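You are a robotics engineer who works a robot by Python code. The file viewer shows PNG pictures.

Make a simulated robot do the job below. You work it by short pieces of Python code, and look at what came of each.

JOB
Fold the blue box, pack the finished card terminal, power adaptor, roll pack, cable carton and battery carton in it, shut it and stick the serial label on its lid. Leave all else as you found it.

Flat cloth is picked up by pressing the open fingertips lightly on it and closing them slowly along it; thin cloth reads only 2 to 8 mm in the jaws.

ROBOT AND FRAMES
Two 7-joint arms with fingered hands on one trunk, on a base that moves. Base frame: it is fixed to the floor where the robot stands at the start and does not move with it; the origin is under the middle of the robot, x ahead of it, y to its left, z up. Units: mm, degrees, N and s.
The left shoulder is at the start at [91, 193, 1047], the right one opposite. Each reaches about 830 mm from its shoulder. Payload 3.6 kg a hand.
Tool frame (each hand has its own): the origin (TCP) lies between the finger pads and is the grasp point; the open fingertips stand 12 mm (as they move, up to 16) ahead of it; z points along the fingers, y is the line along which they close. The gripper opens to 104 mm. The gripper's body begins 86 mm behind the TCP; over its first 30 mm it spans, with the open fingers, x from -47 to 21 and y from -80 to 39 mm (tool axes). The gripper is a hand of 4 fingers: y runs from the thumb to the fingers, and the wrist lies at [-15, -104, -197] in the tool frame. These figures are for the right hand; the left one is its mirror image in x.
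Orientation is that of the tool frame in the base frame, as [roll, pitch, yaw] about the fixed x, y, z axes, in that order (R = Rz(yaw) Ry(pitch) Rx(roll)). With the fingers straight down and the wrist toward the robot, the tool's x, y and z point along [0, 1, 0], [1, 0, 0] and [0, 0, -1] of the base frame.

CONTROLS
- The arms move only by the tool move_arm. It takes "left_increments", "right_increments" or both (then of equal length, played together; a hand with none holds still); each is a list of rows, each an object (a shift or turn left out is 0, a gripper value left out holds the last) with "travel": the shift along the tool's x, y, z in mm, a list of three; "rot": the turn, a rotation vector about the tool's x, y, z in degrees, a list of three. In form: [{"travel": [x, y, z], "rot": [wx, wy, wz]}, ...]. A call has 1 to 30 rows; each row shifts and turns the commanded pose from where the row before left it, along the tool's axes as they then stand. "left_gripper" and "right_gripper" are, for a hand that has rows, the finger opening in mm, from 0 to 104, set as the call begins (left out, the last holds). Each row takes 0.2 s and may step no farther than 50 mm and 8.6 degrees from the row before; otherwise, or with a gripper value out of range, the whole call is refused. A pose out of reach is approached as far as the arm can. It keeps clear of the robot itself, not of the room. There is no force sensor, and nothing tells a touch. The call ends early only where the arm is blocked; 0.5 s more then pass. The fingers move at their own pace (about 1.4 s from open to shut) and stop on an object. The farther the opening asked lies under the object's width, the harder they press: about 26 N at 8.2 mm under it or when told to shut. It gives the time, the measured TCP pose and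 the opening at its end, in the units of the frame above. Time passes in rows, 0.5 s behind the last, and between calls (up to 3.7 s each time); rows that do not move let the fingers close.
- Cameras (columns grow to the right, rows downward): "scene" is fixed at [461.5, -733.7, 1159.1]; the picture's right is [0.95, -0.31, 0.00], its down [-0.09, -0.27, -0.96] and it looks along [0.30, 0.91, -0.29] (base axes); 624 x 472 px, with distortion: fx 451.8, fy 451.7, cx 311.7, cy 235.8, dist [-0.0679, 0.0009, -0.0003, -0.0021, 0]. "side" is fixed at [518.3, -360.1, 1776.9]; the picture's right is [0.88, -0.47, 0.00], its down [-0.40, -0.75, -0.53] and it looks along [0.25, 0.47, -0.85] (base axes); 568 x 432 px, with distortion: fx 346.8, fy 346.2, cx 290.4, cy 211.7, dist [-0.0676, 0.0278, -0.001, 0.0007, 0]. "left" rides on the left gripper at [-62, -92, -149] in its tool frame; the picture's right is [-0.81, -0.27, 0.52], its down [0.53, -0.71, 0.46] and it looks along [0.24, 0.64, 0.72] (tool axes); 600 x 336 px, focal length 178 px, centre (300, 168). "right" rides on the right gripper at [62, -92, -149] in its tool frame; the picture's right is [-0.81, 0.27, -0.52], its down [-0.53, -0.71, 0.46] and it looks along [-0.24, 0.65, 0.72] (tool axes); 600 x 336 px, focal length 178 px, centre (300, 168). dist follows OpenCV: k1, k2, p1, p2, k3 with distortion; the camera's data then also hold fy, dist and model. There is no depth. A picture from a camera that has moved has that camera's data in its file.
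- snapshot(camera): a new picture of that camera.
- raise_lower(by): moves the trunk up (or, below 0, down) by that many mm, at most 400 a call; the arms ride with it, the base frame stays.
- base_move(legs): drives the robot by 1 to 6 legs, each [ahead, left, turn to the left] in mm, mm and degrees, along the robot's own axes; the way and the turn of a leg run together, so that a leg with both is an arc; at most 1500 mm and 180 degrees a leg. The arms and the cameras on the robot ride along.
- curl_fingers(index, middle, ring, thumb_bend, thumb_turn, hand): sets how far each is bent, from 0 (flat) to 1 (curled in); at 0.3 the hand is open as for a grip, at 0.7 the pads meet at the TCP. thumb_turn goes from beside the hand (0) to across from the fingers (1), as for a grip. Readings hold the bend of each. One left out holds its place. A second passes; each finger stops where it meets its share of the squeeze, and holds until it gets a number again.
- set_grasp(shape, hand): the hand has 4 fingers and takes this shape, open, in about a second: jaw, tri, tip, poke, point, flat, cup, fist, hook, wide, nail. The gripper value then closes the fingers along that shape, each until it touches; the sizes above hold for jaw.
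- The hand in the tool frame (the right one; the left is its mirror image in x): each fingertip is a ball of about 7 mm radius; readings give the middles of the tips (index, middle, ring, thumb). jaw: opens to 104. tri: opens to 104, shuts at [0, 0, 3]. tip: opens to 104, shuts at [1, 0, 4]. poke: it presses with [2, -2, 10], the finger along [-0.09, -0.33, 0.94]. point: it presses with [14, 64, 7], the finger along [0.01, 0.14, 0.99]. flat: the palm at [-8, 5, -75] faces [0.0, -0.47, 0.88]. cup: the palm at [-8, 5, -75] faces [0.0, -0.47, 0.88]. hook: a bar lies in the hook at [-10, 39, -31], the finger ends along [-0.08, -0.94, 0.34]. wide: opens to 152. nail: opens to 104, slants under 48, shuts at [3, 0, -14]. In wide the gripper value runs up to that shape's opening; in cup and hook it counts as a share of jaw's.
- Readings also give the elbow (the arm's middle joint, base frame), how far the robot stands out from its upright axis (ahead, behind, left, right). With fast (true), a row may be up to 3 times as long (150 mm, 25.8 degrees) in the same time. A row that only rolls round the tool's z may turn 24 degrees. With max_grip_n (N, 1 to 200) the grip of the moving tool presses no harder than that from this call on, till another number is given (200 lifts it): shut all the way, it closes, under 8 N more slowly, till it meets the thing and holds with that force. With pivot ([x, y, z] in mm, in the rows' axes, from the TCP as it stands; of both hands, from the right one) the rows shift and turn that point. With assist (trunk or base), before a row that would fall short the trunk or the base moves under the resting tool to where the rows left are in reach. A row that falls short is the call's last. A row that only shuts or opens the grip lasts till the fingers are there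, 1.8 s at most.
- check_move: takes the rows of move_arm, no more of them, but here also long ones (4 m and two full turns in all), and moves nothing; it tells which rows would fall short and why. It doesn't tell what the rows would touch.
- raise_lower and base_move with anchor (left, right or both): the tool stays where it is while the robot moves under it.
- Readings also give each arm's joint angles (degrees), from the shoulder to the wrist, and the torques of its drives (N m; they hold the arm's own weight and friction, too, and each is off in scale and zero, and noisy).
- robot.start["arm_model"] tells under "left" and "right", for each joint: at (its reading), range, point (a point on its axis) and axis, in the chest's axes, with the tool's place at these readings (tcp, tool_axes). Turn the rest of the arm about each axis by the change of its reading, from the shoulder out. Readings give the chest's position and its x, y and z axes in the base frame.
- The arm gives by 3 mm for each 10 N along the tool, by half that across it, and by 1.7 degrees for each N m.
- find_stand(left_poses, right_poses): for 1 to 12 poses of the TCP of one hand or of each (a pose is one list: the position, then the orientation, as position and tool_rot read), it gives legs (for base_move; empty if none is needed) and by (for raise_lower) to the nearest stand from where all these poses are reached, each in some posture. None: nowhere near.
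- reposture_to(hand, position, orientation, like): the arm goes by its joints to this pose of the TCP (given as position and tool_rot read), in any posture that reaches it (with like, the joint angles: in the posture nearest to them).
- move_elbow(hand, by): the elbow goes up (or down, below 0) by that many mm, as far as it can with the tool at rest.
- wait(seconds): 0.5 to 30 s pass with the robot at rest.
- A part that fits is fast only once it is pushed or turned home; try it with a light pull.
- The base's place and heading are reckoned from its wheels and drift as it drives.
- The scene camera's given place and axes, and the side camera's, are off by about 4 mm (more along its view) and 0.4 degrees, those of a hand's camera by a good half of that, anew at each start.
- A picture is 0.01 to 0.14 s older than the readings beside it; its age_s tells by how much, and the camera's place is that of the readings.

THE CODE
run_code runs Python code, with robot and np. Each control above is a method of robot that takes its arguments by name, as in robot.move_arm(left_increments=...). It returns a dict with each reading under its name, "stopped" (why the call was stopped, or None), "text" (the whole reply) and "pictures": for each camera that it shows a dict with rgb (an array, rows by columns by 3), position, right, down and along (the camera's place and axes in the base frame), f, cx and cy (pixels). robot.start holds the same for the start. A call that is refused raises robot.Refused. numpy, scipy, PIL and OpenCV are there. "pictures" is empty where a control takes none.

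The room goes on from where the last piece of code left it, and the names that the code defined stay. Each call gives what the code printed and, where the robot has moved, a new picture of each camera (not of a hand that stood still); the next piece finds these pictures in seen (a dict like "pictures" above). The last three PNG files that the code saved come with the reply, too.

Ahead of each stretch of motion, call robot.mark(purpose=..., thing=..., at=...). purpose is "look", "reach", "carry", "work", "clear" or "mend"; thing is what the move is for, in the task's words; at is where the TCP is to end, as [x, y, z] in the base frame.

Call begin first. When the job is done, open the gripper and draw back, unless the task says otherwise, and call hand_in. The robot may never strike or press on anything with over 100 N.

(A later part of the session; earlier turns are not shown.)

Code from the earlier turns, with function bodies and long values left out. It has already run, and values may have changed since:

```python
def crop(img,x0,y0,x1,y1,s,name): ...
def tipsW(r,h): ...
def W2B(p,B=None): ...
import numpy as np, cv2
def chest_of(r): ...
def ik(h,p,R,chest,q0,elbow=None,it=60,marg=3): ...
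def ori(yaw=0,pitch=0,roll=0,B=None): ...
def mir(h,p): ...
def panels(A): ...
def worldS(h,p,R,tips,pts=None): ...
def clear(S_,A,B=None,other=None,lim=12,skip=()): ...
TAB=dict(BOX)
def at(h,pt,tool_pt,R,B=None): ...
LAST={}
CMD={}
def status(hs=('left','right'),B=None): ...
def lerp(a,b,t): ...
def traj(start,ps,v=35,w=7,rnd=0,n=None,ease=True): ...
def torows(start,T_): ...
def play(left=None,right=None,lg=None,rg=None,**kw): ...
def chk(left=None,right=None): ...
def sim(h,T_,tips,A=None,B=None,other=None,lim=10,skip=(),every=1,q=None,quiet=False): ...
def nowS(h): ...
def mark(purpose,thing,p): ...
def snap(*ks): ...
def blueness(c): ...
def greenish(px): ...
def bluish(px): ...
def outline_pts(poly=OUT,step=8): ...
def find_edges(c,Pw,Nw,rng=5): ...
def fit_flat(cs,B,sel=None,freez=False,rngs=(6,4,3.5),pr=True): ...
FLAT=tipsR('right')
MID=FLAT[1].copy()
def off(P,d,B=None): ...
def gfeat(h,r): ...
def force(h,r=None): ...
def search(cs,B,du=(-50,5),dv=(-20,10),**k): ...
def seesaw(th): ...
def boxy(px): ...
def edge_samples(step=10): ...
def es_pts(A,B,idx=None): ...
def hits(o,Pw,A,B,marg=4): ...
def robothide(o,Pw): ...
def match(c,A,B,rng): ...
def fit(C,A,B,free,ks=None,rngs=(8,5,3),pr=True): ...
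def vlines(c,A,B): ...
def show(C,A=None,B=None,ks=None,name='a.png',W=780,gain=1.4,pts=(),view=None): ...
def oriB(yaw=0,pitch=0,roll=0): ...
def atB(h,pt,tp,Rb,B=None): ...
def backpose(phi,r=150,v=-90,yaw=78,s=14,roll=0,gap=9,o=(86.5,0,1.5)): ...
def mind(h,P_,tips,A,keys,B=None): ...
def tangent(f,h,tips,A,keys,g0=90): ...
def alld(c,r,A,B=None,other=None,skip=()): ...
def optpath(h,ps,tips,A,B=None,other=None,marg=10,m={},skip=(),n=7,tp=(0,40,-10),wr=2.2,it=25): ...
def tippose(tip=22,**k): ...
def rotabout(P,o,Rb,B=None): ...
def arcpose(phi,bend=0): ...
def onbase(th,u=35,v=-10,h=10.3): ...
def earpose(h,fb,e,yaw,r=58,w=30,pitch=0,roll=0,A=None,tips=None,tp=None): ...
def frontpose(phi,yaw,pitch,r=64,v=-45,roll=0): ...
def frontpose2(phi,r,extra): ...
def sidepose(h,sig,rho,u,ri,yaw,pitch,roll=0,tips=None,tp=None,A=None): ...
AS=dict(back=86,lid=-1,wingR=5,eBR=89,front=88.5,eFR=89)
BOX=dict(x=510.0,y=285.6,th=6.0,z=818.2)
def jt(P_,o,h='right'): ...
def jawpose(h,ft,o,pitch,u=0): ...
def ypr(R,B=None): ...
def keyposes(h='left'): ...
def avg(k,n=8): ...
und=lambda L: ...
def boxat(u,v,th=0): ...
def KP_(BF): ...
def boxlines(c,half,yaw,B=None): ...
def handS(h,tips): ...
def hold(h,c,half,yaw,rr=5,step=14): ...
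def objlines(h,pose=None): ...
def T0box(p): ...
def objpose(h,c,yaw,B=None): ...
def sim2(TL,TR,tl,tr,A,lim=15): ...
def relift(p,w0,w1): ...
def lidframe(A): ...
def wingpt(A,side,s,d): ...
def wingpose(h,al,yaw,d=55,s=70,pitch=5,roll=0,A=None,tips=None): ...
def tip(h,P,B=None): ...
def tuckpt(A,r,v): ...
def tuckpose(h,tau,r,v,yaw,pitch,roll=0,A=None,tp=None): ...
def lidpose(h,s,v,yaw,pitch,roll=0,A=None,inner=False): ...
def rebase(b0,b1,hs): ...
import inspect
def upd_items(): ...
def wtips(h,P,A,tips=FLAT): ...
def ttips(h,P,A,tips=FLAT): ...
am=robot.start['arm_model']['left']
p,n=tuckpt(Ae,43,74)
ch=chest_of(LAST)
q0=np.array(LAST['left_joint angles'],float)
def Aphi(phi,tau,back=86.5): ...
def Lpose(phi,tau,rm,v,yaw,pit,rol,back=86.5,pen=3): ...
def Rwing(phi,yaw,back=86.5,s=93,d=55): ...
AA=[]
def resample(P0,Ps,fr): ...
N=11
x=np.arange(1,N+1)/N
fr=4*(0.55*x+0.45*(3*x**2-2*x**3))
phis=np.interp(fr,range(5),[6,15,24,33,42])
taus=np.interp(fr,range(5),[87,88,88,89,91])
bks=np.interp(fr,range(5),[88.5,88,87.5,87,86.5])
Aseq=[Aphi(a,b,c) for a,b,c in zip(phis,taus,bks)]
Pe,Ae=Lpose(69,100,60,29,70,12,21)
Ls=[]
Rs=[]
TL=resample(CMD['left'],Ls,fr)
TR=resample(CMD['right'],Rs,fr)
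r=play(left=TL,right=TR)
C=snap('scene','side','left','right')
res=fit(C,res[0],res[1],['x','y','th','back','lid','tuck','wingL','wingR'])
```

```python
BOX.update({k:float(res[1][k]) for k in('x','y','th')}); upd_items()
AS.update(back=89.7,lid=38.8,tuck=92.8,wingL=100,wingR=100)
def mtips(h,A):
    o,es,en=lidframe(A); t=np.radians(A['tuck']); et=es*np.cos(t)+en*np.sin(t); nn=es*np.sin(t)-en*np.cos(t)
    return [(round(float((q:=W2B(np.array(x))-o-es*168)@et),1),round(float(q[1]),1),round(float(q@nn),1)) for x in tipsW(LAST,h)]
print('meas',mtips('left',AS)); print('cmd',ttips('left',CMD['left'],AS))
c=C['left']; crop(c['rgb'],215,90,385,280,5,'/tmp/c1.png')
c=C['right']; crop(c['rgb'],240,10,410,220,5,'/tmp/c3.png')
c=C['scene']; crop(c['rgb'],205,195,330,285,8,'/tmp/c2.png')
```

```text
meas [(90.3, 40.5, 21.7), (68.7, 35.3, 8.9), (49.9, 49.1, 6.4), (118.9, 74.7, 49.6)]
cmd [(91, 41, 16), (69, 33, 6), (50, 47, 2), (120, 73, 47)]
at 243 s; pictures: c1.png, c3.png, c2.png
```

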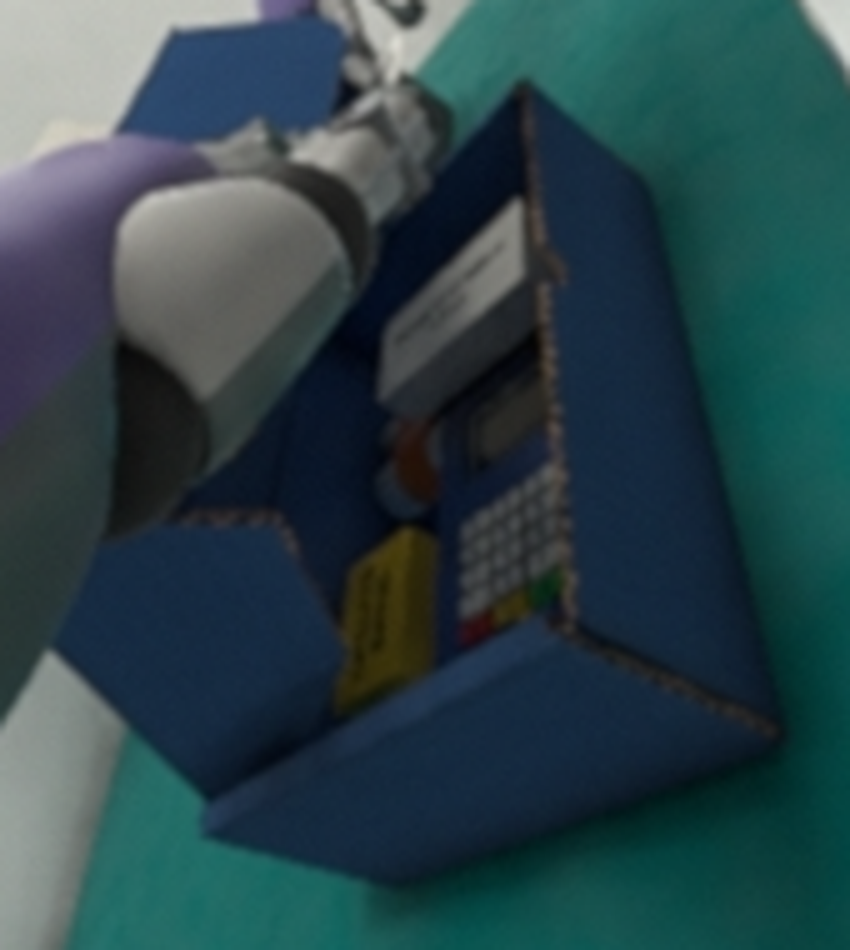

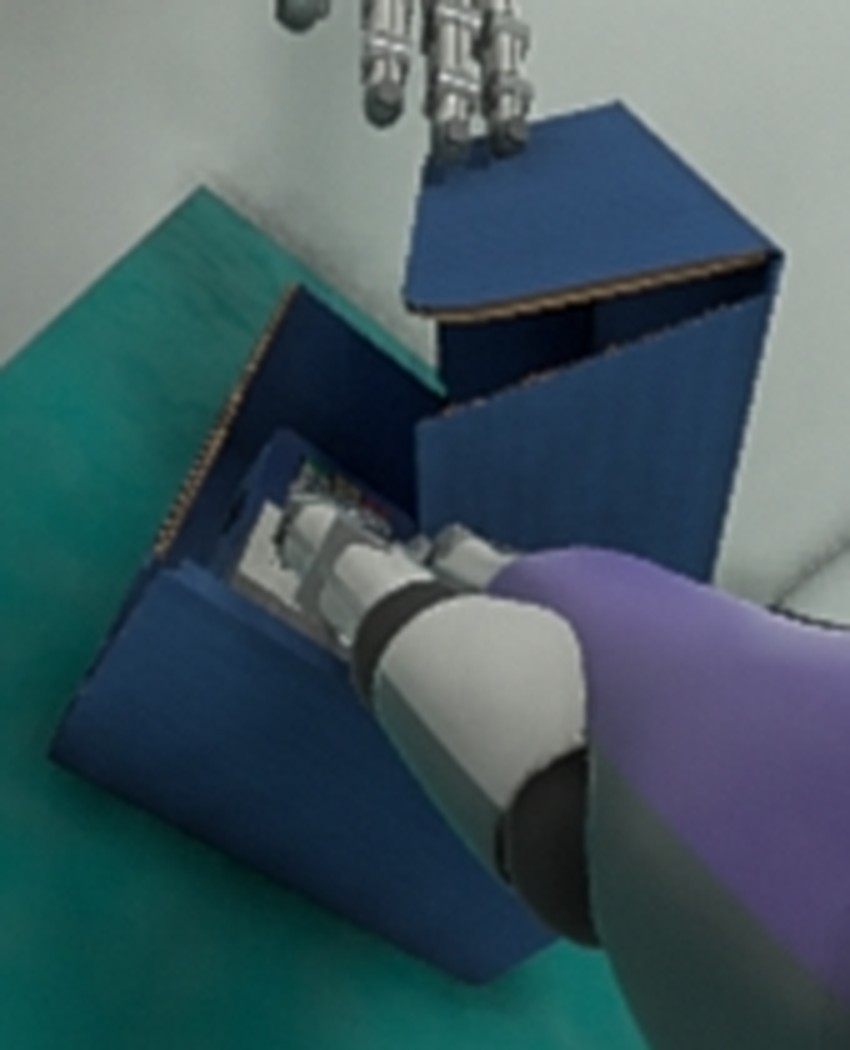

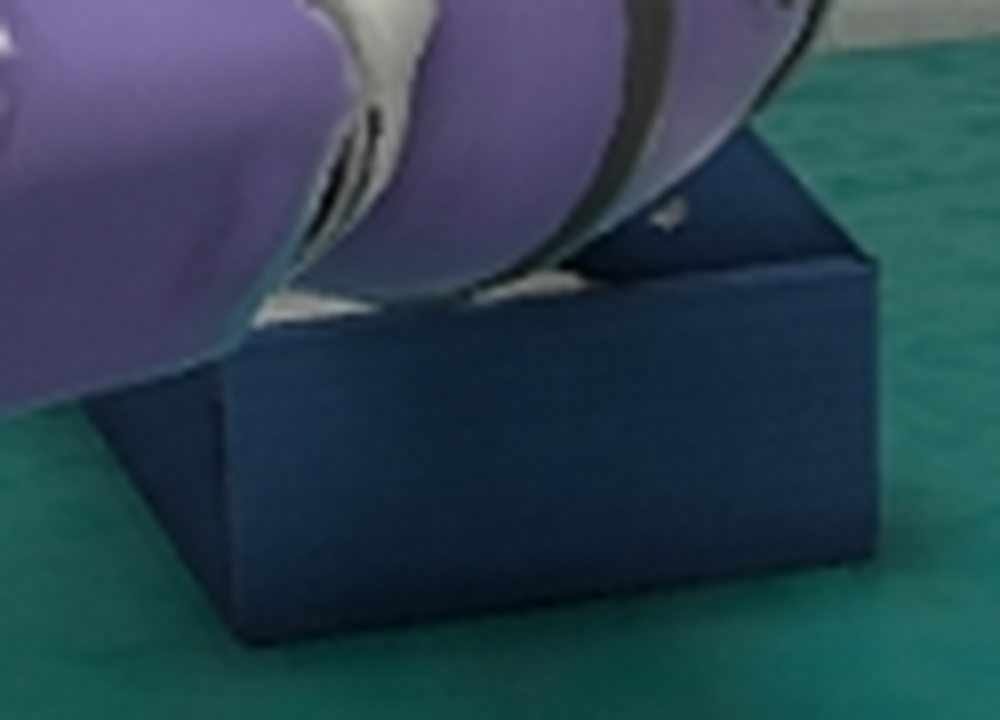

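```python
def ltips(h,P,A,tips=FLAT):
    o,es,en=lidframe(A); return [(round(float((q:=W2B(P[0]+P[1]@mir(h,f))-o)@es)),round(float(q[1])),round(float(-q@en))) for f in tips]
RING=FLAT[2]
def Lring(phi,tau,rr,v,yaw,pit,rol,back=89.7,nn=2):
    A=Aphi(phi,tau,back); p,n=tuckpt(A,rr,v); return at('left',p+n*nn,RING,ori(-yaw,pit,rol)),A
print(tip('left',Lring(38.5,92.8,50,47,76,16,18)[0]),tip('left',CMD['left']))
def Rlid(phi,rol,s=118,v=-55,yaw=88,pit=8,back=89.7,pen=0):
    A=Aphi(phi,90,back); P,A,dd=lidpose('right',s,v,yaw,pit,rol,A); o,es,en=lidframe(A)
    return off(P,en*pen),A,dd
for phi,rol in[(38.5,34),(49,28),(59,22),(69,15),(80,7),(90,0)]:
    P,A,dd=Rlid(phi,rol); print(phi,tip('right',P),dd[1:],ltips('right',P,A),W2B(P[0]+P[1]@[-15,-104,-197],TAB).round())
R0_=Rlid(38.5,34,pen=-3)[0]; t0=tip('right',R0_)
seed=[at('right',[-6,-150,122],MID,ori(86,8,6)),at('right',[22,-150,178],MID,ori(87,8,20)),at('right',[t0[0]+14,-100,t0[2]+16],MID,ori(88,8,31)),R0_]
T1=traj(CMD['right'],seed,v=32,w=7,rnd=18); print(len(T1))
sim('right',T1,FLAT,AS,lim=16,other=worldS('left',*CMD['left'],FLAT))
Ls=[Lring(49,96,50,47,76,16,19)[0],Lring(59,101,49,47,76,16,20)[0]]
Rs=[Rlid(49,28,pen=2)[0],Rlid(59,22,pen=2)[0]]
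N=7; x=np.arange(1,N+1)/N; fr=2*(0.5*x+0.5*(3*x**2-2*x**3))
TL2=resample(CMD['left'],Ls,fr); TR2=resample(T1[-1],Rs,fr)
Aseq=[Aphi(a,b,89.7) for a,b in zip(np.interp(fr,range(3),[38.5,49,59]),np.interp(fr,range(3),[93,96,101]))]
sim2(TL2,TR2,FLAT,FLAT,Aseq,lim=15)
TL=[CMD['left']]*len(T1)+TL2; TR=T1+TR2
Pe=Lring(68,101,48,47,76,16,20)[0]
chk(TL+traj(TL[-1],[Pe],v=20),TR)
```

```text
[-74.1  33.4 172.5] [-73.7  33.2 172.4]
38.5 [ 24.4 -55.  183.1] ('lid', np.str_('index3')) [(139, -67, 9), (118, -55, 14), (98, -64, 24), (174, -107, 17)] [  93. -326.  301.]
49 [  5.9 -55.  168.7] ('lid', np.str_('index3')) [(140, -67, 9), (118, -55, 12), (97, -64, 21), (174, -107, 20)] [  62. -325.  295.]
59 [ -8.7 -55.  152. ] ('lid', np.str_('index3')) [(140, -67, 9), (118, -55, 11), (97, -64, 18), (173, -106, 22)] [  33. -324.  285.]
69 [-19.8 -55.  133.2] ('lid', np.str_('index3')) [(140, -67, 9), (118, -55, 10), (97, -64, 16), (173, -106, 24)] [   5. -324.  272.]
80 [-27.8 -55.  111.2] ('lid', np.str_('middle3')) [(140, -67, 9), (118, -55, 9), (96, -64, 14), (172, -106, 27)] [ -23. -323.  255.]
90 [-31.1 -55.   90.8] ('lid', np.str_('middle3')) [(140, -67, 11), (118, -55, 9), (96, -64, 13), (171, -106, 30)] [ -44. -322.  236.]
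8
0 e0 [ 35  29  -7 114  76 -97 -51] 
1 e0 [  41   29   -7  108   81 -103  -47] 
2 e0 [  48   29   -9  103   86 -107  -42] 
3 e0 [  55   28  -13   96   89 -110  -36] lid/middle3:15 wingR/middle3:15
4 e0 [  60   25  -17   91   91 -111  -32] lid/index3:13 wingR/index3:13
5 e0 [  63   22  -20   88   92 -111  -28] 
6 e0 [  62   19  -22   88   91 -109  -26] lid/index3:7 tuck/thumb3:16
7 e0 [  61   19  -22   89   90 -108  -25] lid/index3:3 tuck/thumb3:12
0 L e0 tuck/ring3:-7 | R e0 lid/index3:2 tuck/thumb3:12
1 L e0 tuck/ring3:-8 | R e0 lid/index3:1 tuck/thumb3:11
2 L e0 tuck/ring3:-7 | R e0 lid/index3:-1 tuck/thumb3:10 wingR/thumb3:14
3 L e0 tuck/ring3:-7 | R e0 lid/index3:-2 tuck/thumb3:10 wingR/thumb3:14
4 L e0 tuck/ring3:-7 | R e0 lid/index3:-2 tuck/thumb3:11
5 L e0 tuck/ring3:-7 | R e0 lid/index3:-2 tuck/thumb3:12
6 L e0 tuck/ring3:-7 | R e0 lid/index3:-2 tuck/thumb3:12
left check: every row is in reach
left fingertips at the last pose, as now bent (base frame): [[527.0, 300.0, 899.0], [552.0, 297.0, 905.0], [567.0, 310.0, 916.0], [485.0, 333.0, 900.0]]
right check: every row is in reach
right fingertips at the last pose, as now bent (base frame): [[623.0, 202.0, 979.0], [642.0, 213.0, 966.0], [664.0, 204.0, 962.0], [605.0, 160.0, 1005.0]]
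at 243 s; pictures: scene, side
```

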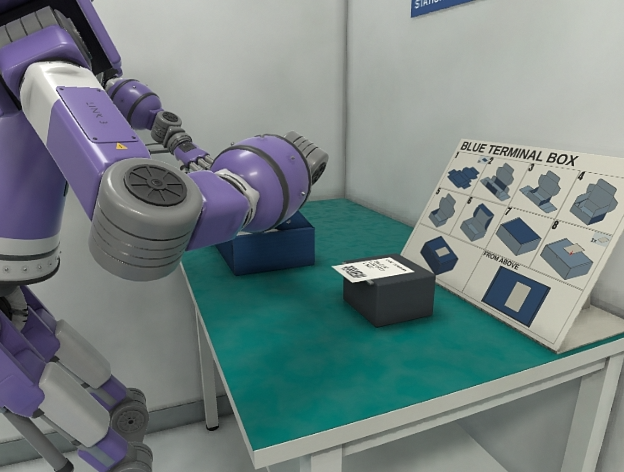

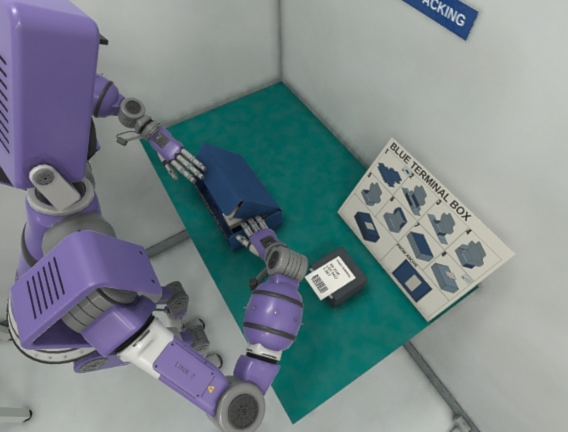

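```python
R0_=Rlid(38.5,34,pen=-5,yaw=83)[0]; t0=tip('right',R0_)
seed=[at('right',[-6,-152,122],MID,ori(85,8,6)),at('right',[24,-153,180],MID,ori(85,8,20)),at('right',[t0[0]+14,-100,t0[2]+16],MID,ori(84,8,31)),R0_]
T1=traj(CMD['right'],seed,v=30,w=7,rnd=18); print(len(T1))
sim('right',T1,FLAT,AS,lim=14,other=worldS('left',*CMD['left'],FLAT),quiet=True)
Rs=[Rlid(49,28,pen=0,yaw=83)[0],Rlid(59,22,pen=0,yaw=83)[0]]
TR2=resample(T1[-1],Rs,fr)
TL=[CMD['left']]*len(T1)+TL2; TR=T1+TR2
mark('work','lid of the blue box',TR[-1])
r=play(left=TL,right=TR); print(r['stopped']); status()
C=snap('scene','side','left','right')
res=fit(C,Aphi(59,101,89.7),BOX,['x','y','th','back','lid','tuck'])
res=fit(C,res[0],res[1],['x','y','th','back','lid','tuck','front'])
show(C,res[0],res[1])
```

```text
8
6 e0 [  59   21  -20   94   90 -106  -21] lid/index3:9
7 e0 [  58   20  -21   94   90 -105  -20] lid/index3:5 tuck/thumb3:12
None
left tcp [-111.6  129.8   64.8] meas-cmd [-1.5  0.7 -0.2] rot [-0.7 -0.3 -0.5] flat open 0.0 bend [0.0, 0.0, 0.0, 0.7, 0.0]
   tips [[-119.5, 40.1, 108.4], [-95.1, 34.2, 114.0], [-78.7, 48.2, 126.6], [-158.6, 75.2, 109.3]] tool [[12.3, 96.3, -24.1], [-10.5, 106.6, -18.5], [-33.0, 98.9, -26.3], [39.8, 57.9, -47.2]]
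   q [  58   96  -84  129  164  -16 -140] tq [4.27, 8.03, 5.62, 0.89, 0.56, 0.36, 0.52] elbow [-359.9  371.5  413.3]
right tcp [ -46.5 -150.7  123.9] meas-cmd [-3.7  3.3 -1.4] rot [-0.1  0.2  0. ] flat open 96.0 bend [0.0, 0.0, 0.0, 0.32, 0.0]
   tips [[-31.8, -61.0, 163.0], [-12.4, -52.6, 151.6], [7.9, -64.8, 146.6], [-57.1, -99.6, 189.5]] tool [[11.4, 95.2, -24.7], [-9.8, 105.3, -19.6], [-31.7, 96.2, -24.5], [40.3, 56.5, -47.1]]
   q [ 60  41 -44 110  96 -76 -24] tq [10.71, 3.34, 5.76, 2.15, 0.53, 0.46, 0.02] elbow [-192.9 -517.7  218.6]
t 246.7 chest [-380.3 -135.2  413.2] bow 22.7 base [248.1, 137.3, 3.9]
x=649.3(0.3) y=266.5(0.3) th=4.4(0.1) back=85.3(0.4) lid=64.8(0.4) tuck=96.5(0.5) n [145, 250, 220, 185] med 0.77
x=649.1(0.3) y=266.4(0.2) th=4.5(0.1) back=85.0(0.4) lid=65.0(0.4) tuck=96.4(0.5) front=88.8(0.4) n [146, 252, 219, 178] med 0.72
at 247 s; pictures: scene, right, left, side, a.png
```

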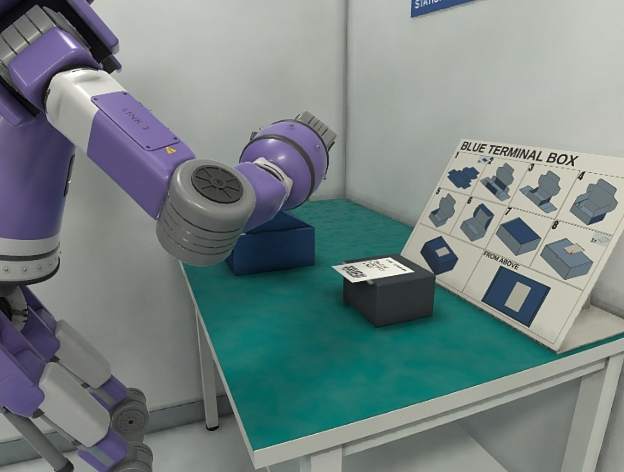

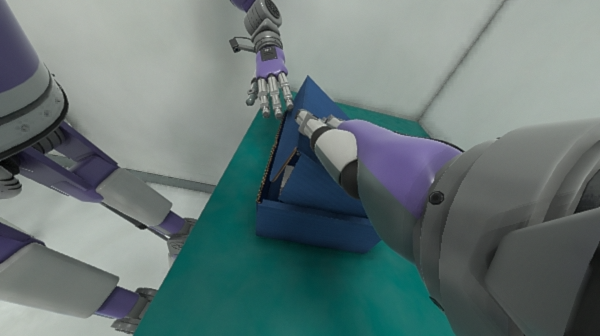

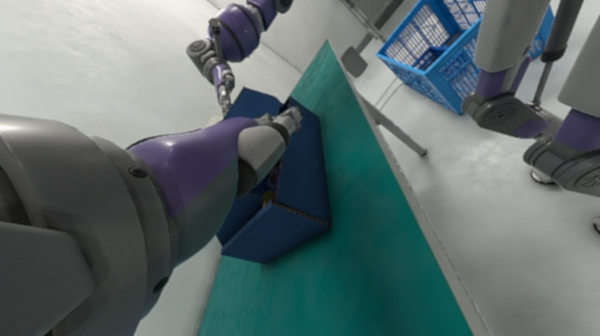

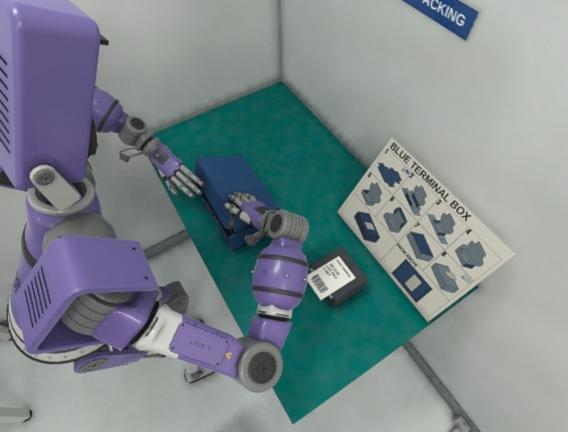

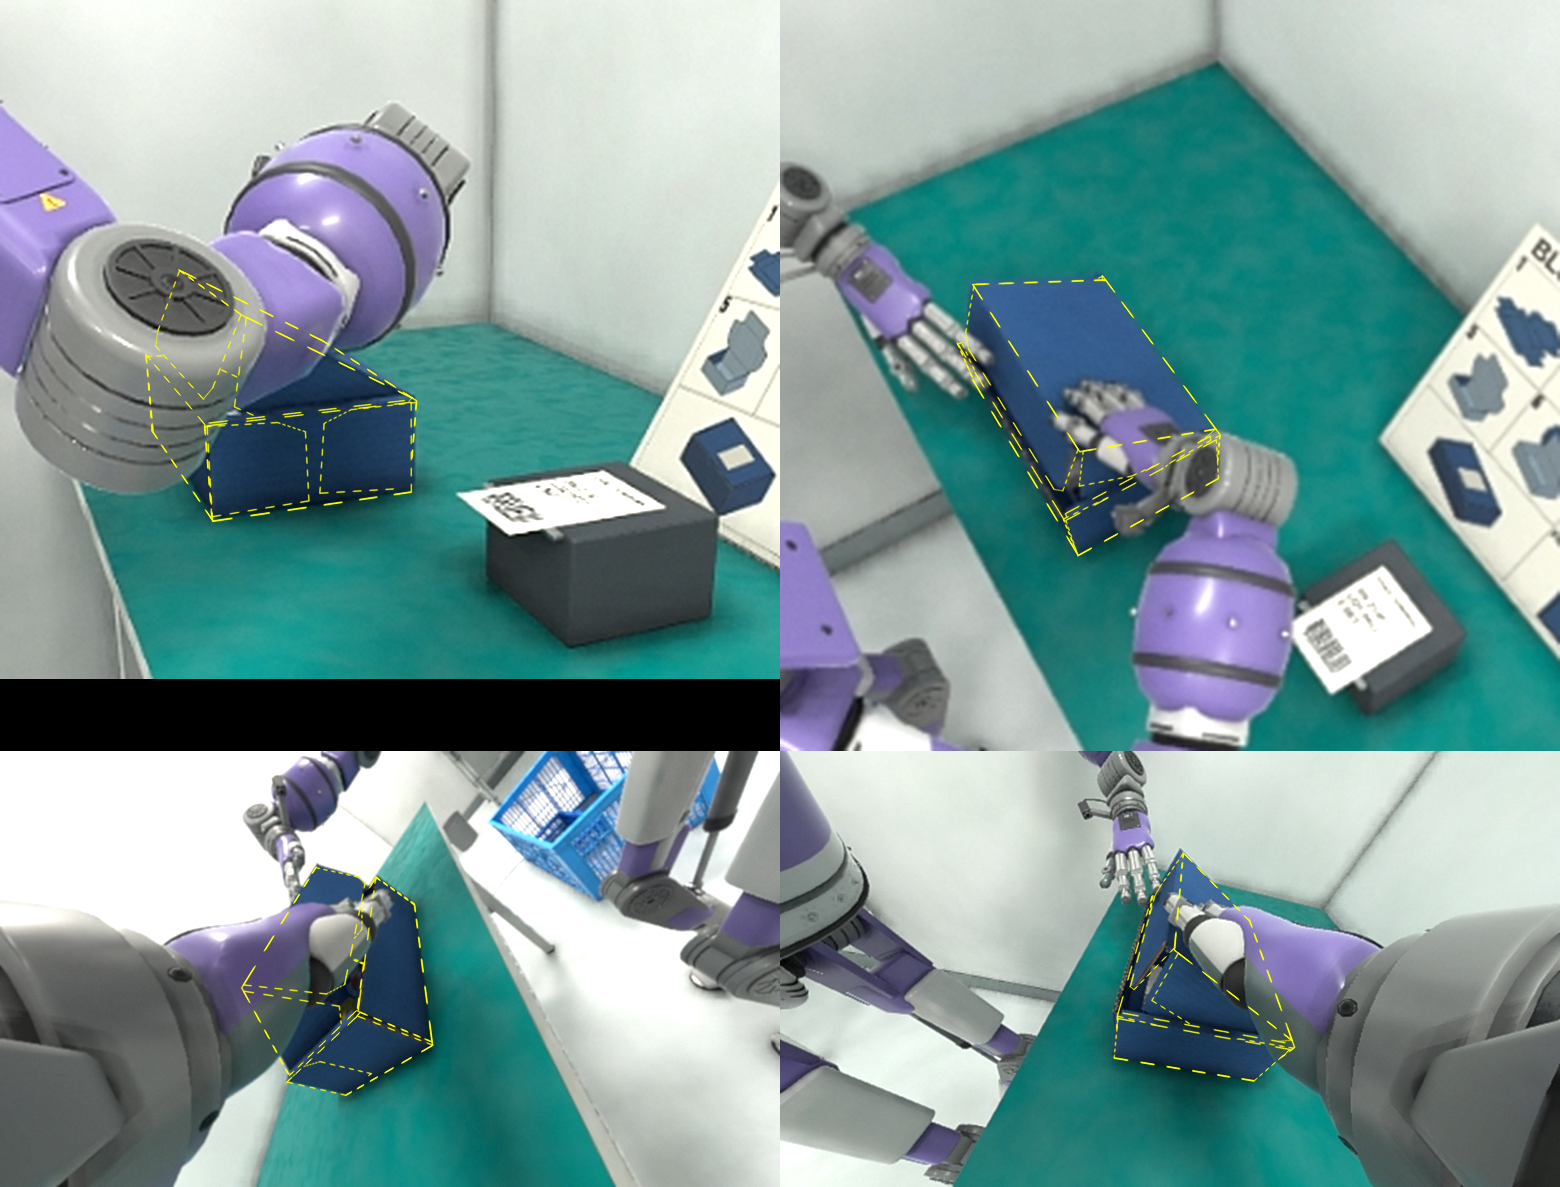

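```python
BOX.update({k:float(res[1][k]) for k in('x','y','th')}); upd_items()
AS.update(back=85.1,lid=64.9,tuck=96.5,wingL=100,wingR=89,front=88.5)
print('meas',mtips('left',AS),'cmd',ttips('left',CMD['left'],AS), 'R',ltips('right',CMD['right'],AS))
pl=panels(AS); print(np.round(pl['tuck'],1)); print(np.round(pl['front'],1))
c=C['left']; crop(c['rgb'],230,80,345,230,7,'/tmp/c1.png')
c=C['right']; crop(c['rgb'],235,85,335,240,7,'/tmp/c3.png')
c=C['side']; crop(c['rgb'],185,160,265,265,9,'/tmp/c2.png')
```

```text
meas [(78.3, 42.2, 36.4), (63.5, 35.9, 16.4), (45.3, 49.6, 6.1), (92.9, 78.0, 72.1)] cmd [(79, 43, 32), (64, 35, 14), (47, 48, 2), (94, 77, 70)] R [(145, -65, 9), (123, -55, 11), (102, -66, 17), (182, -102, 21)]
[[ -52.1 -118.   165.7]
 [ -77.2 -116.   107.9]
 [ -82.4 -103.    96. ]
 [ -82.4  103.    96. ]
 [ -77.2  116.   107.9]
 [ -52.1  118.   165.7]]
[[ -86.5 -129.     1.5]
 [ -88.6 -129.    82.5]
 [ -88.6  129.    82.5]
 [ -86.5  129.     1.5]]
at 247 s; pictures: c1.png, c3.png, c2.png
```

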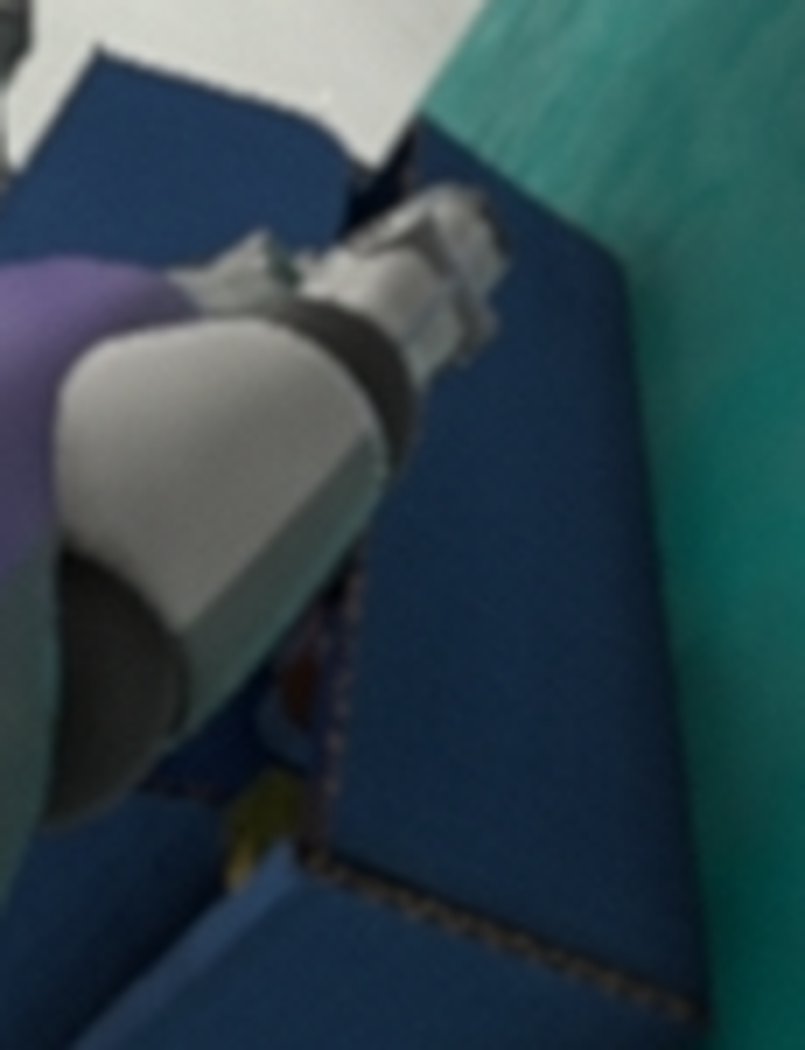

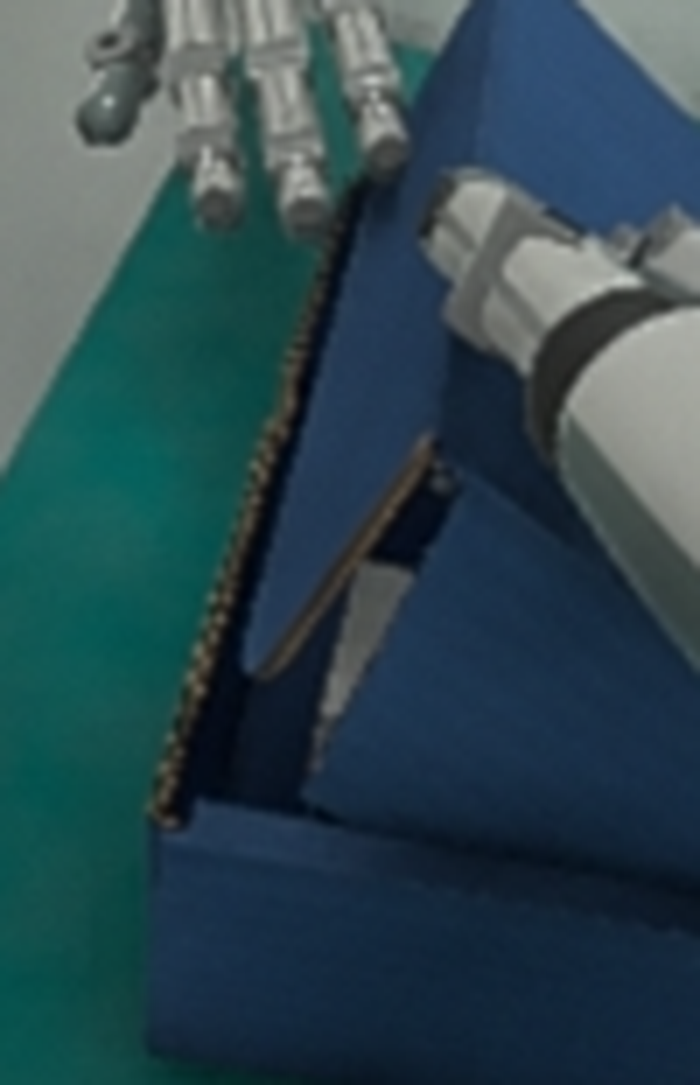

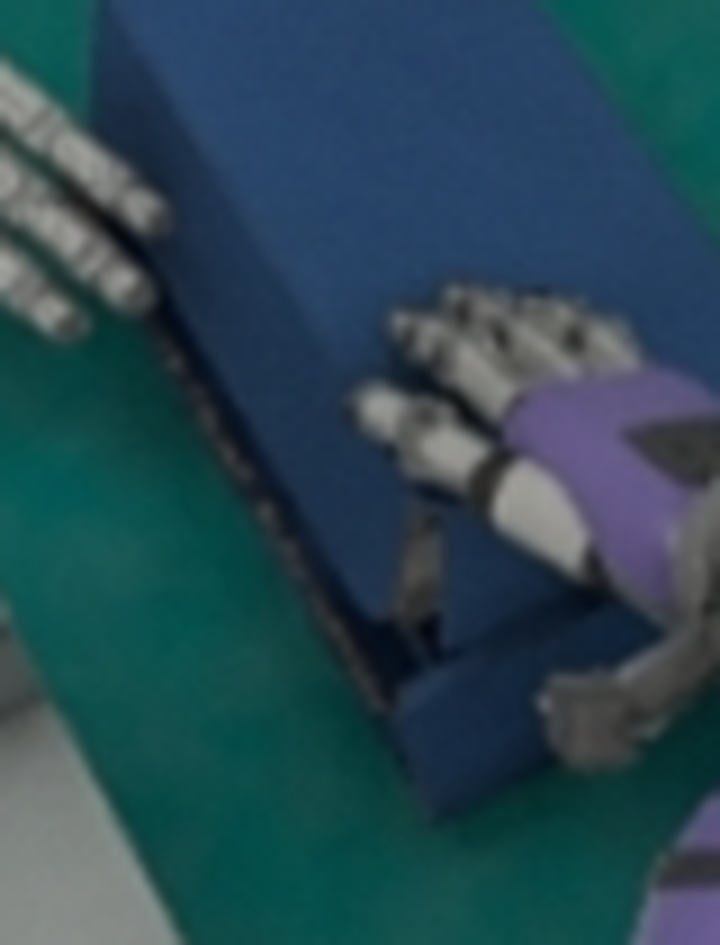

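```python
Ls=[Lring(64.5,99,46.5,48,76,15,12,back=85)[0],Lring(69,99.5,46,48,76,14,4,back=85)[0]]
Rs=[Rlid(64.5,18,s=123,yaw=84,back=85)[0],Rlid(69,15,s=123,yaw=84,back=85)[0]]
N=6; x=np.arange(1,N+1)/N; fr=2*(0.5*x+0.5*(3*x**2-2*x**3))
TL=resample(CMD['left'],Ls,fr); TR=resample(CMD['right'],Rs,fr)
Aseq=[Aphi(a,b,85) for a,b in zip(np.interp(fr,range(3),[60,64.5,69]),np.interp(fr,range(3),[96.5,99,99.5]))]
sim2(TL,TR,FLAT,FLAT,Aseq,lim=10)
print([tip('left',P) for P in Ls])
ck=robot.check_move(left_increments=incs(CMD['left'],TL)) if 'incs' in globals() else None
print(ck['text'][:200] if ck else 'no incs')
```

```text
0 L e0 tuck/ring3:-7 | R e0 lid/index3:-0
1 L e0 tuck/ring3:-7 | R e0 lid/index3:0
2 L e0 tuck/ring3:-7 | R e0 lid/index3:0
3 L e0 tuck/ring3:-7 front/middle3:8 | R e0 lid/index3:0
4 L e0 tuck/ring3:-7 front/middle3:5 | R e0 lid/index3:0
5 L e0 tuck/ring3:-7 front/middle3:3 | R e0 lid/index3:0
[array([-91.7,  34.3, 102.5]), array([-93.7,  34.1,  92.6])]
no incs
at 247 s; pictures: none, as the robot has not moved
```

```python
mark('work','tuck flap of the blue box lid',TL[-1])
r=play(left=TL,right=TR); print(r['stopped']); status()
C=snap('scene','side','left','right')
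res=fit(C,Aphi(69,99.5,85),BOX,['x','y','th','back','lid','tuck'])
show(C,res[0],res[1])
c=C['right']; crop(c['rgb'],235,85,335,240,7,'/tmp/c3.png')
c=C['left']; crop(c['rgb'],230,80,345,230,7,'/tmp/c1.png')
```

```text
None
left tcp [-126.1  128.9   46.6] meas-cmd [-1.6  1.  -1.5] rot [-0.2  0.  -0.6] flat open 0.0 bend [0.0, 0.0, 0.01, 0.7, 0.0]
   tips [[-120.8, 40.2, 92.6], [-95.9, 34.5, 91.3], [-77.3, 50.3, 94.6], [-158.3, 75.4, 103.7]] tool [[12.3, 96.3, -24.1], [-10.5, 106.6, -18.5], [-32.4, 96.3, -23.0], [39.8, 57.9, -47.2]]
   q [  49   93  -72  125  139  -24 -102] tq [5.83, 9.19, 6.34, 0.14, 0.79, 0.86, 0.61] elbow [-347.1  369.3  395.7]
right tcp [ -50.1 -151.5  102.5] meas-cmd [-3.1  3.4 -2.9] rot [0.1 0.4 0.2] flat open 96.0 bend [0.0, 0.0, 0.0, 0.32, 0.0]
   tips [[-41.9, -61.1, 142.0], [-21.4, -52.4, 132.9], [-0.4, -64.3, 130.5], [-69.3, -100.0, 165.8]] tool [[11.4, 95.2, -24.7], [-9.8, 105.3, -19.6], [-31.7, 96.2, -24.5], [40.3, 56.5, -47.1]]
   q [ 57  43 -45 113  91 -73 -29] tq [9.14, 3.6, 5.94, 1.89, 0.44, 0.4, -0.06] elbow [-203.5 -523.8  217.6]
t 249.3 chest [-380.5 -135.2  413.2] bow 22.7 base [248.1, 137.3, 3.9]
x=650.1(0.3) y=266.1(0.2) th=3.9(0.1) back=88.5(0.4) lid=70.8(0.5) tuck=105.8(0.6) n [130, 250, 156, 224] med 1.02
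at 249 s; pictures: scene, right, left, side, a.png, c3.png, c1.png
```

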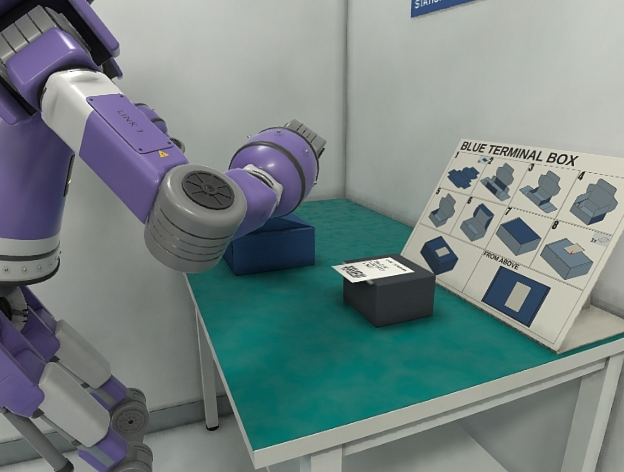

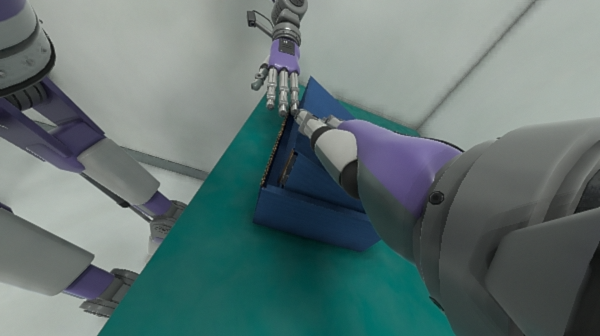

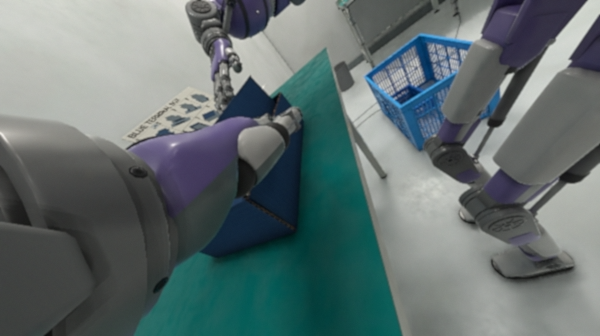

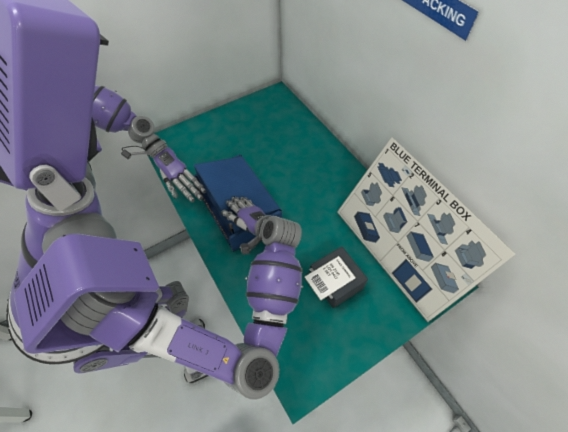

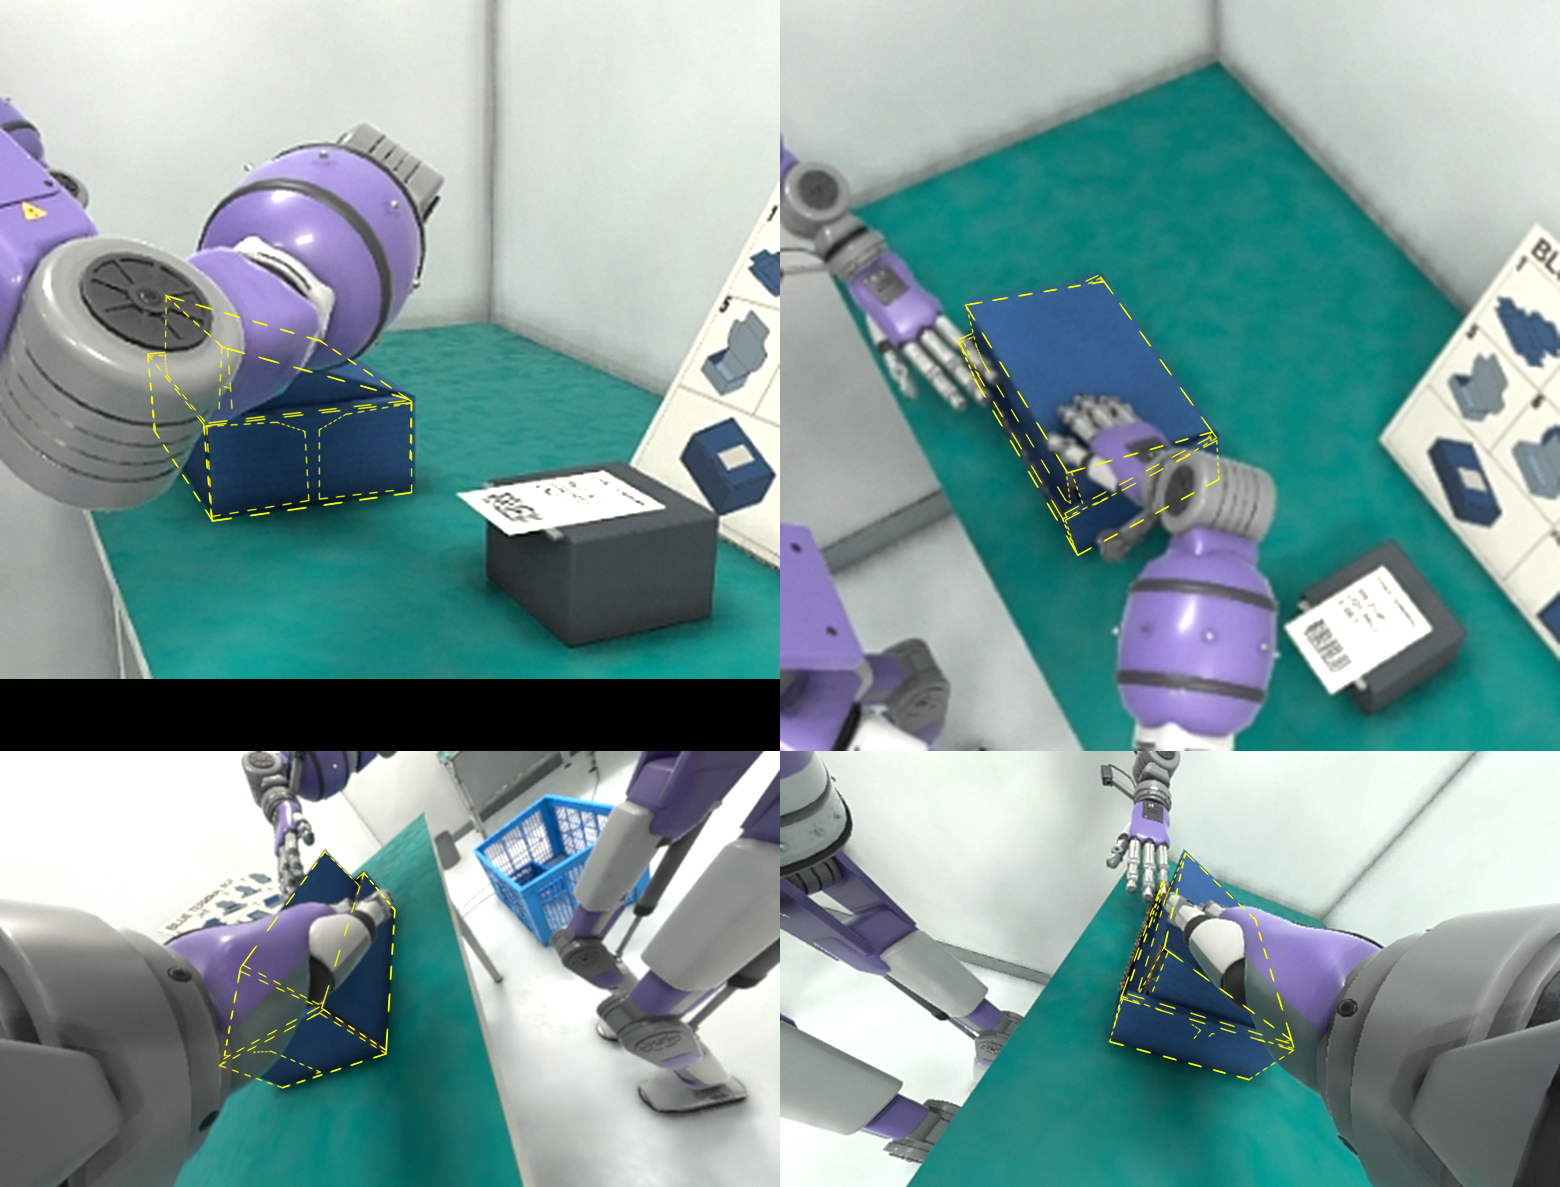

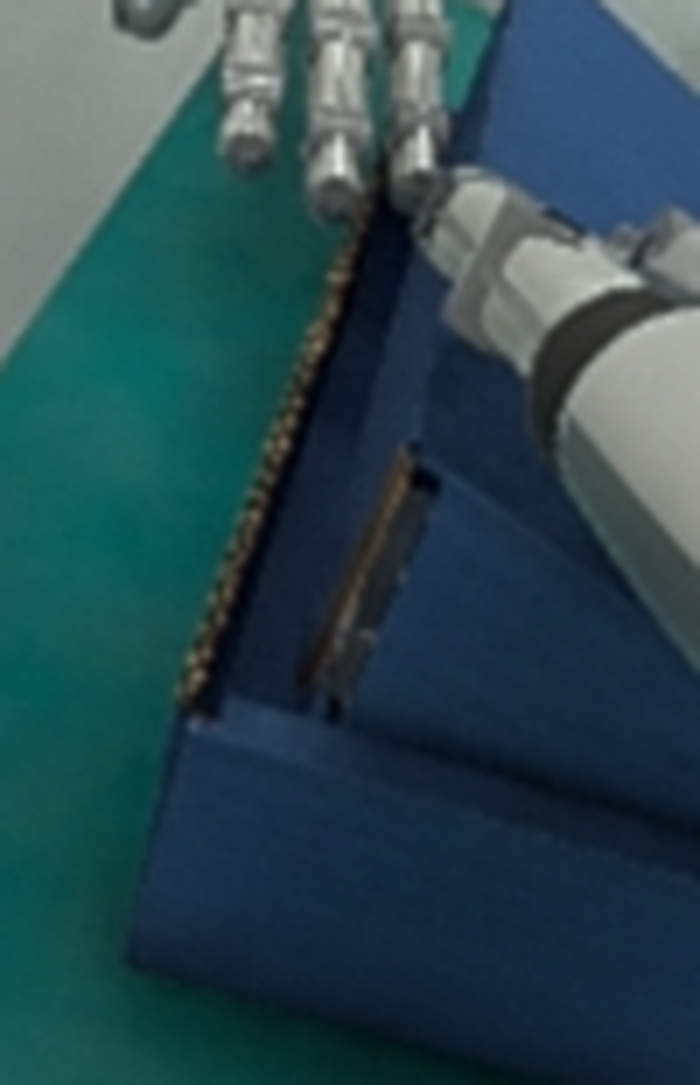

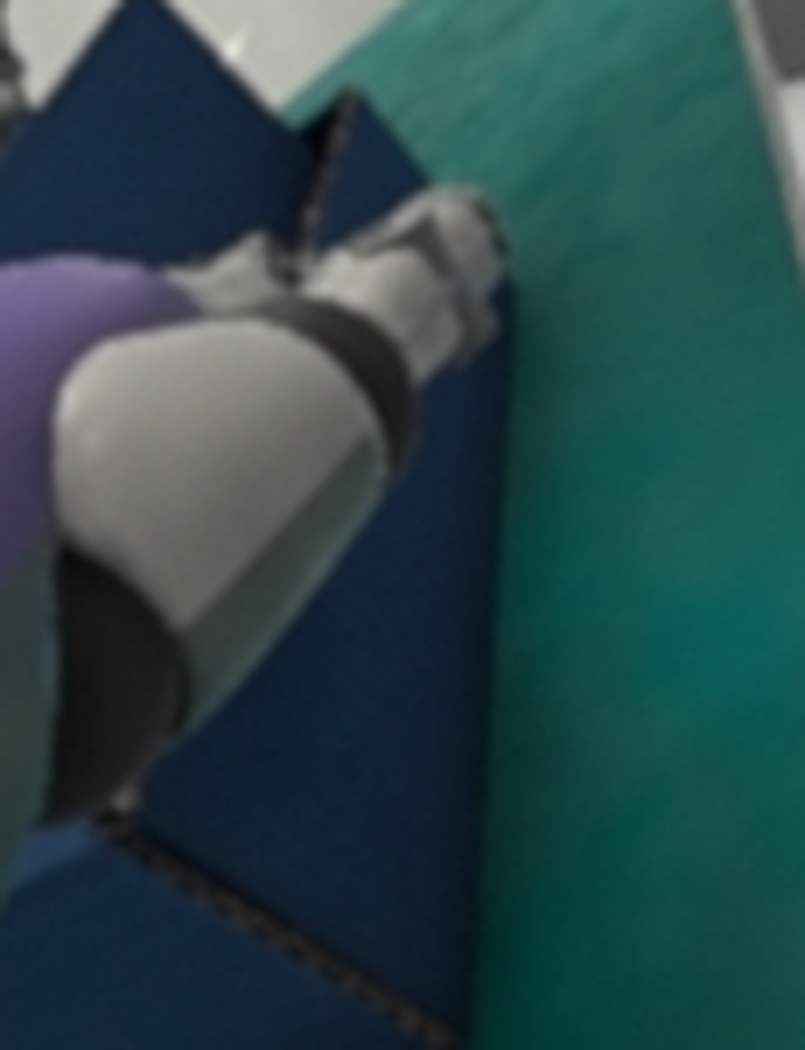

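```python
BOX.update({k:float(res[1][k]) for k in('x','y','th')}); upd_items()
AS.update(back=88,lid=71.3,tuck=105)
Ls=[at('left',[-112,40,102],MID,ori(-76,14,3)),at('left',[-118,100,135],MID,ori(-74,12,0)),at('left',[-90,165,160],MID,ori(-68,10,0))]
Rs=[Rlid(76,10,s=124,yaw=84,back=88)[0],Rlid(83,5,s=125,yaw=84,back=88)[0],Rlid(90,1,s=126,yaw=84,back=88,pen=2)[0]]
print([tip('right',P) for P in Rs])
N=11
TL=traj(CMD['left'],Ls,v=25,w=5,rnd=12,n=N)
x=np.clip((np.arange(1,N+1)-2)/(N-2),0,1); fr=3*(0.5*x+0.5*(3*x**2-2*x**3))
TR=resample(CMD['right'],Rs,fr)
Aseq=[Aphi(a,b,88) for a,b in zip(np.interp(fr,range(4),[69.3,76,83,90]),np.interp(fr,range(4),[98,94,90,88]))]
sim2(TL,TR,FLAT,FLAT,Aseq,lim=10)
mark('work','lid of the blue box',TR[-1])
r=play(left=TL,right=TR); print(r['stopped']); status()
C=snap('scene','side','left','right')
res=fit(C,Aphi(90,88,88),BOX,['x','y','th','back','lid'])
show(C,res[0],res[1])
```

```text
[array([-28.9, -55. , 120.6]), array([-33.7, -55. , 106. ]), array([-36.7, -55. ,  88.8])]
0 L e0 tuck/ring3:-3 | R e0 lid/index3:2
1 L e0 tuck/ring3:8 | R e0 lid/index3:2
2 L e0  | R e0 lid/index3:1
3 L e0  | R e0 lid/index3:1
4 L e0  | R e0 lid/index3:0
5 L e0  | R e0 lid/middle3:0
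6 L e0  | R e0 lid/middle3:0
7 L e0  | R e0 lid/middle3:-0
8 L e0  | R e0 lid/middle3:-1
9 L e0  | R e0 lid/middle3:-2
10 L e0  | R e0 lid/middle3:-2
None
left tcp [-137.6  256.1  122. ] meas-cmd [-0.1  1.1 -1.1] rot [-0.1  0.3  0.2] flat open 0.0 bend [0.0, 0.0, 0.0, 0.7, 0.0]
   tips [[-114.6, 167.6, 162.5], [-89.3, 165.9, 158.7], [-72.4, 183.9, 159.9], [-155.7, 196.0, 178.7]] tool [[12.3, 96.3, -24.1], [-10.5, 106.6, -18.5], [-32.9, 96.7, -21.6], [39.8, 57.9, -47.2]]
   q [  63  110  -77  116  153  -45 -104] tq [3.15, 9.97, 6.52, 0.04, 0.82, -0.06, 0.34] elbow [-411.2  358.7  474.3]
right tcp [ -61.5 -152.2   54.9] meas-cmd [-3.2  3.6 -0.7] rot [ 0.3  0.3 -0.1] flat open 0.0 bend [0.0, 0.0, 0.0, 0.32, 0.0]
   tips [[-62.5, -58.4, 93.9], [-39.8, -51.8, 89.1], [-19.3, -64.5, 92.3], [-95.0, -99.2, 110.6]] tool [[12.0, 97.7, -24.9], [-10.0, 106.0, -19.3], [-31.7, 96.2, -24.5], [40.3, 56.5, -47.1]]
   q [ 47  47 -47 122  75 -60 -33] tq [6.45, 4.29, 4.55, 2.56, 0.22, 0.0, -0.02] elbow [-247.2 -542.5  205.1]
t 252.0 chest [-379.9 -135.2  413.2] bow 22.7 base [248.1, 137.3, 3.9]
x=649.9(0.3) y=266.0(0.4) th=4.0(0.1) back=88.8(0.4) lid=91.8(0.5) n [156, 320, 224, 240] med 1.03
at 252 s; pictures: scene, right, left, side, a.png
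```

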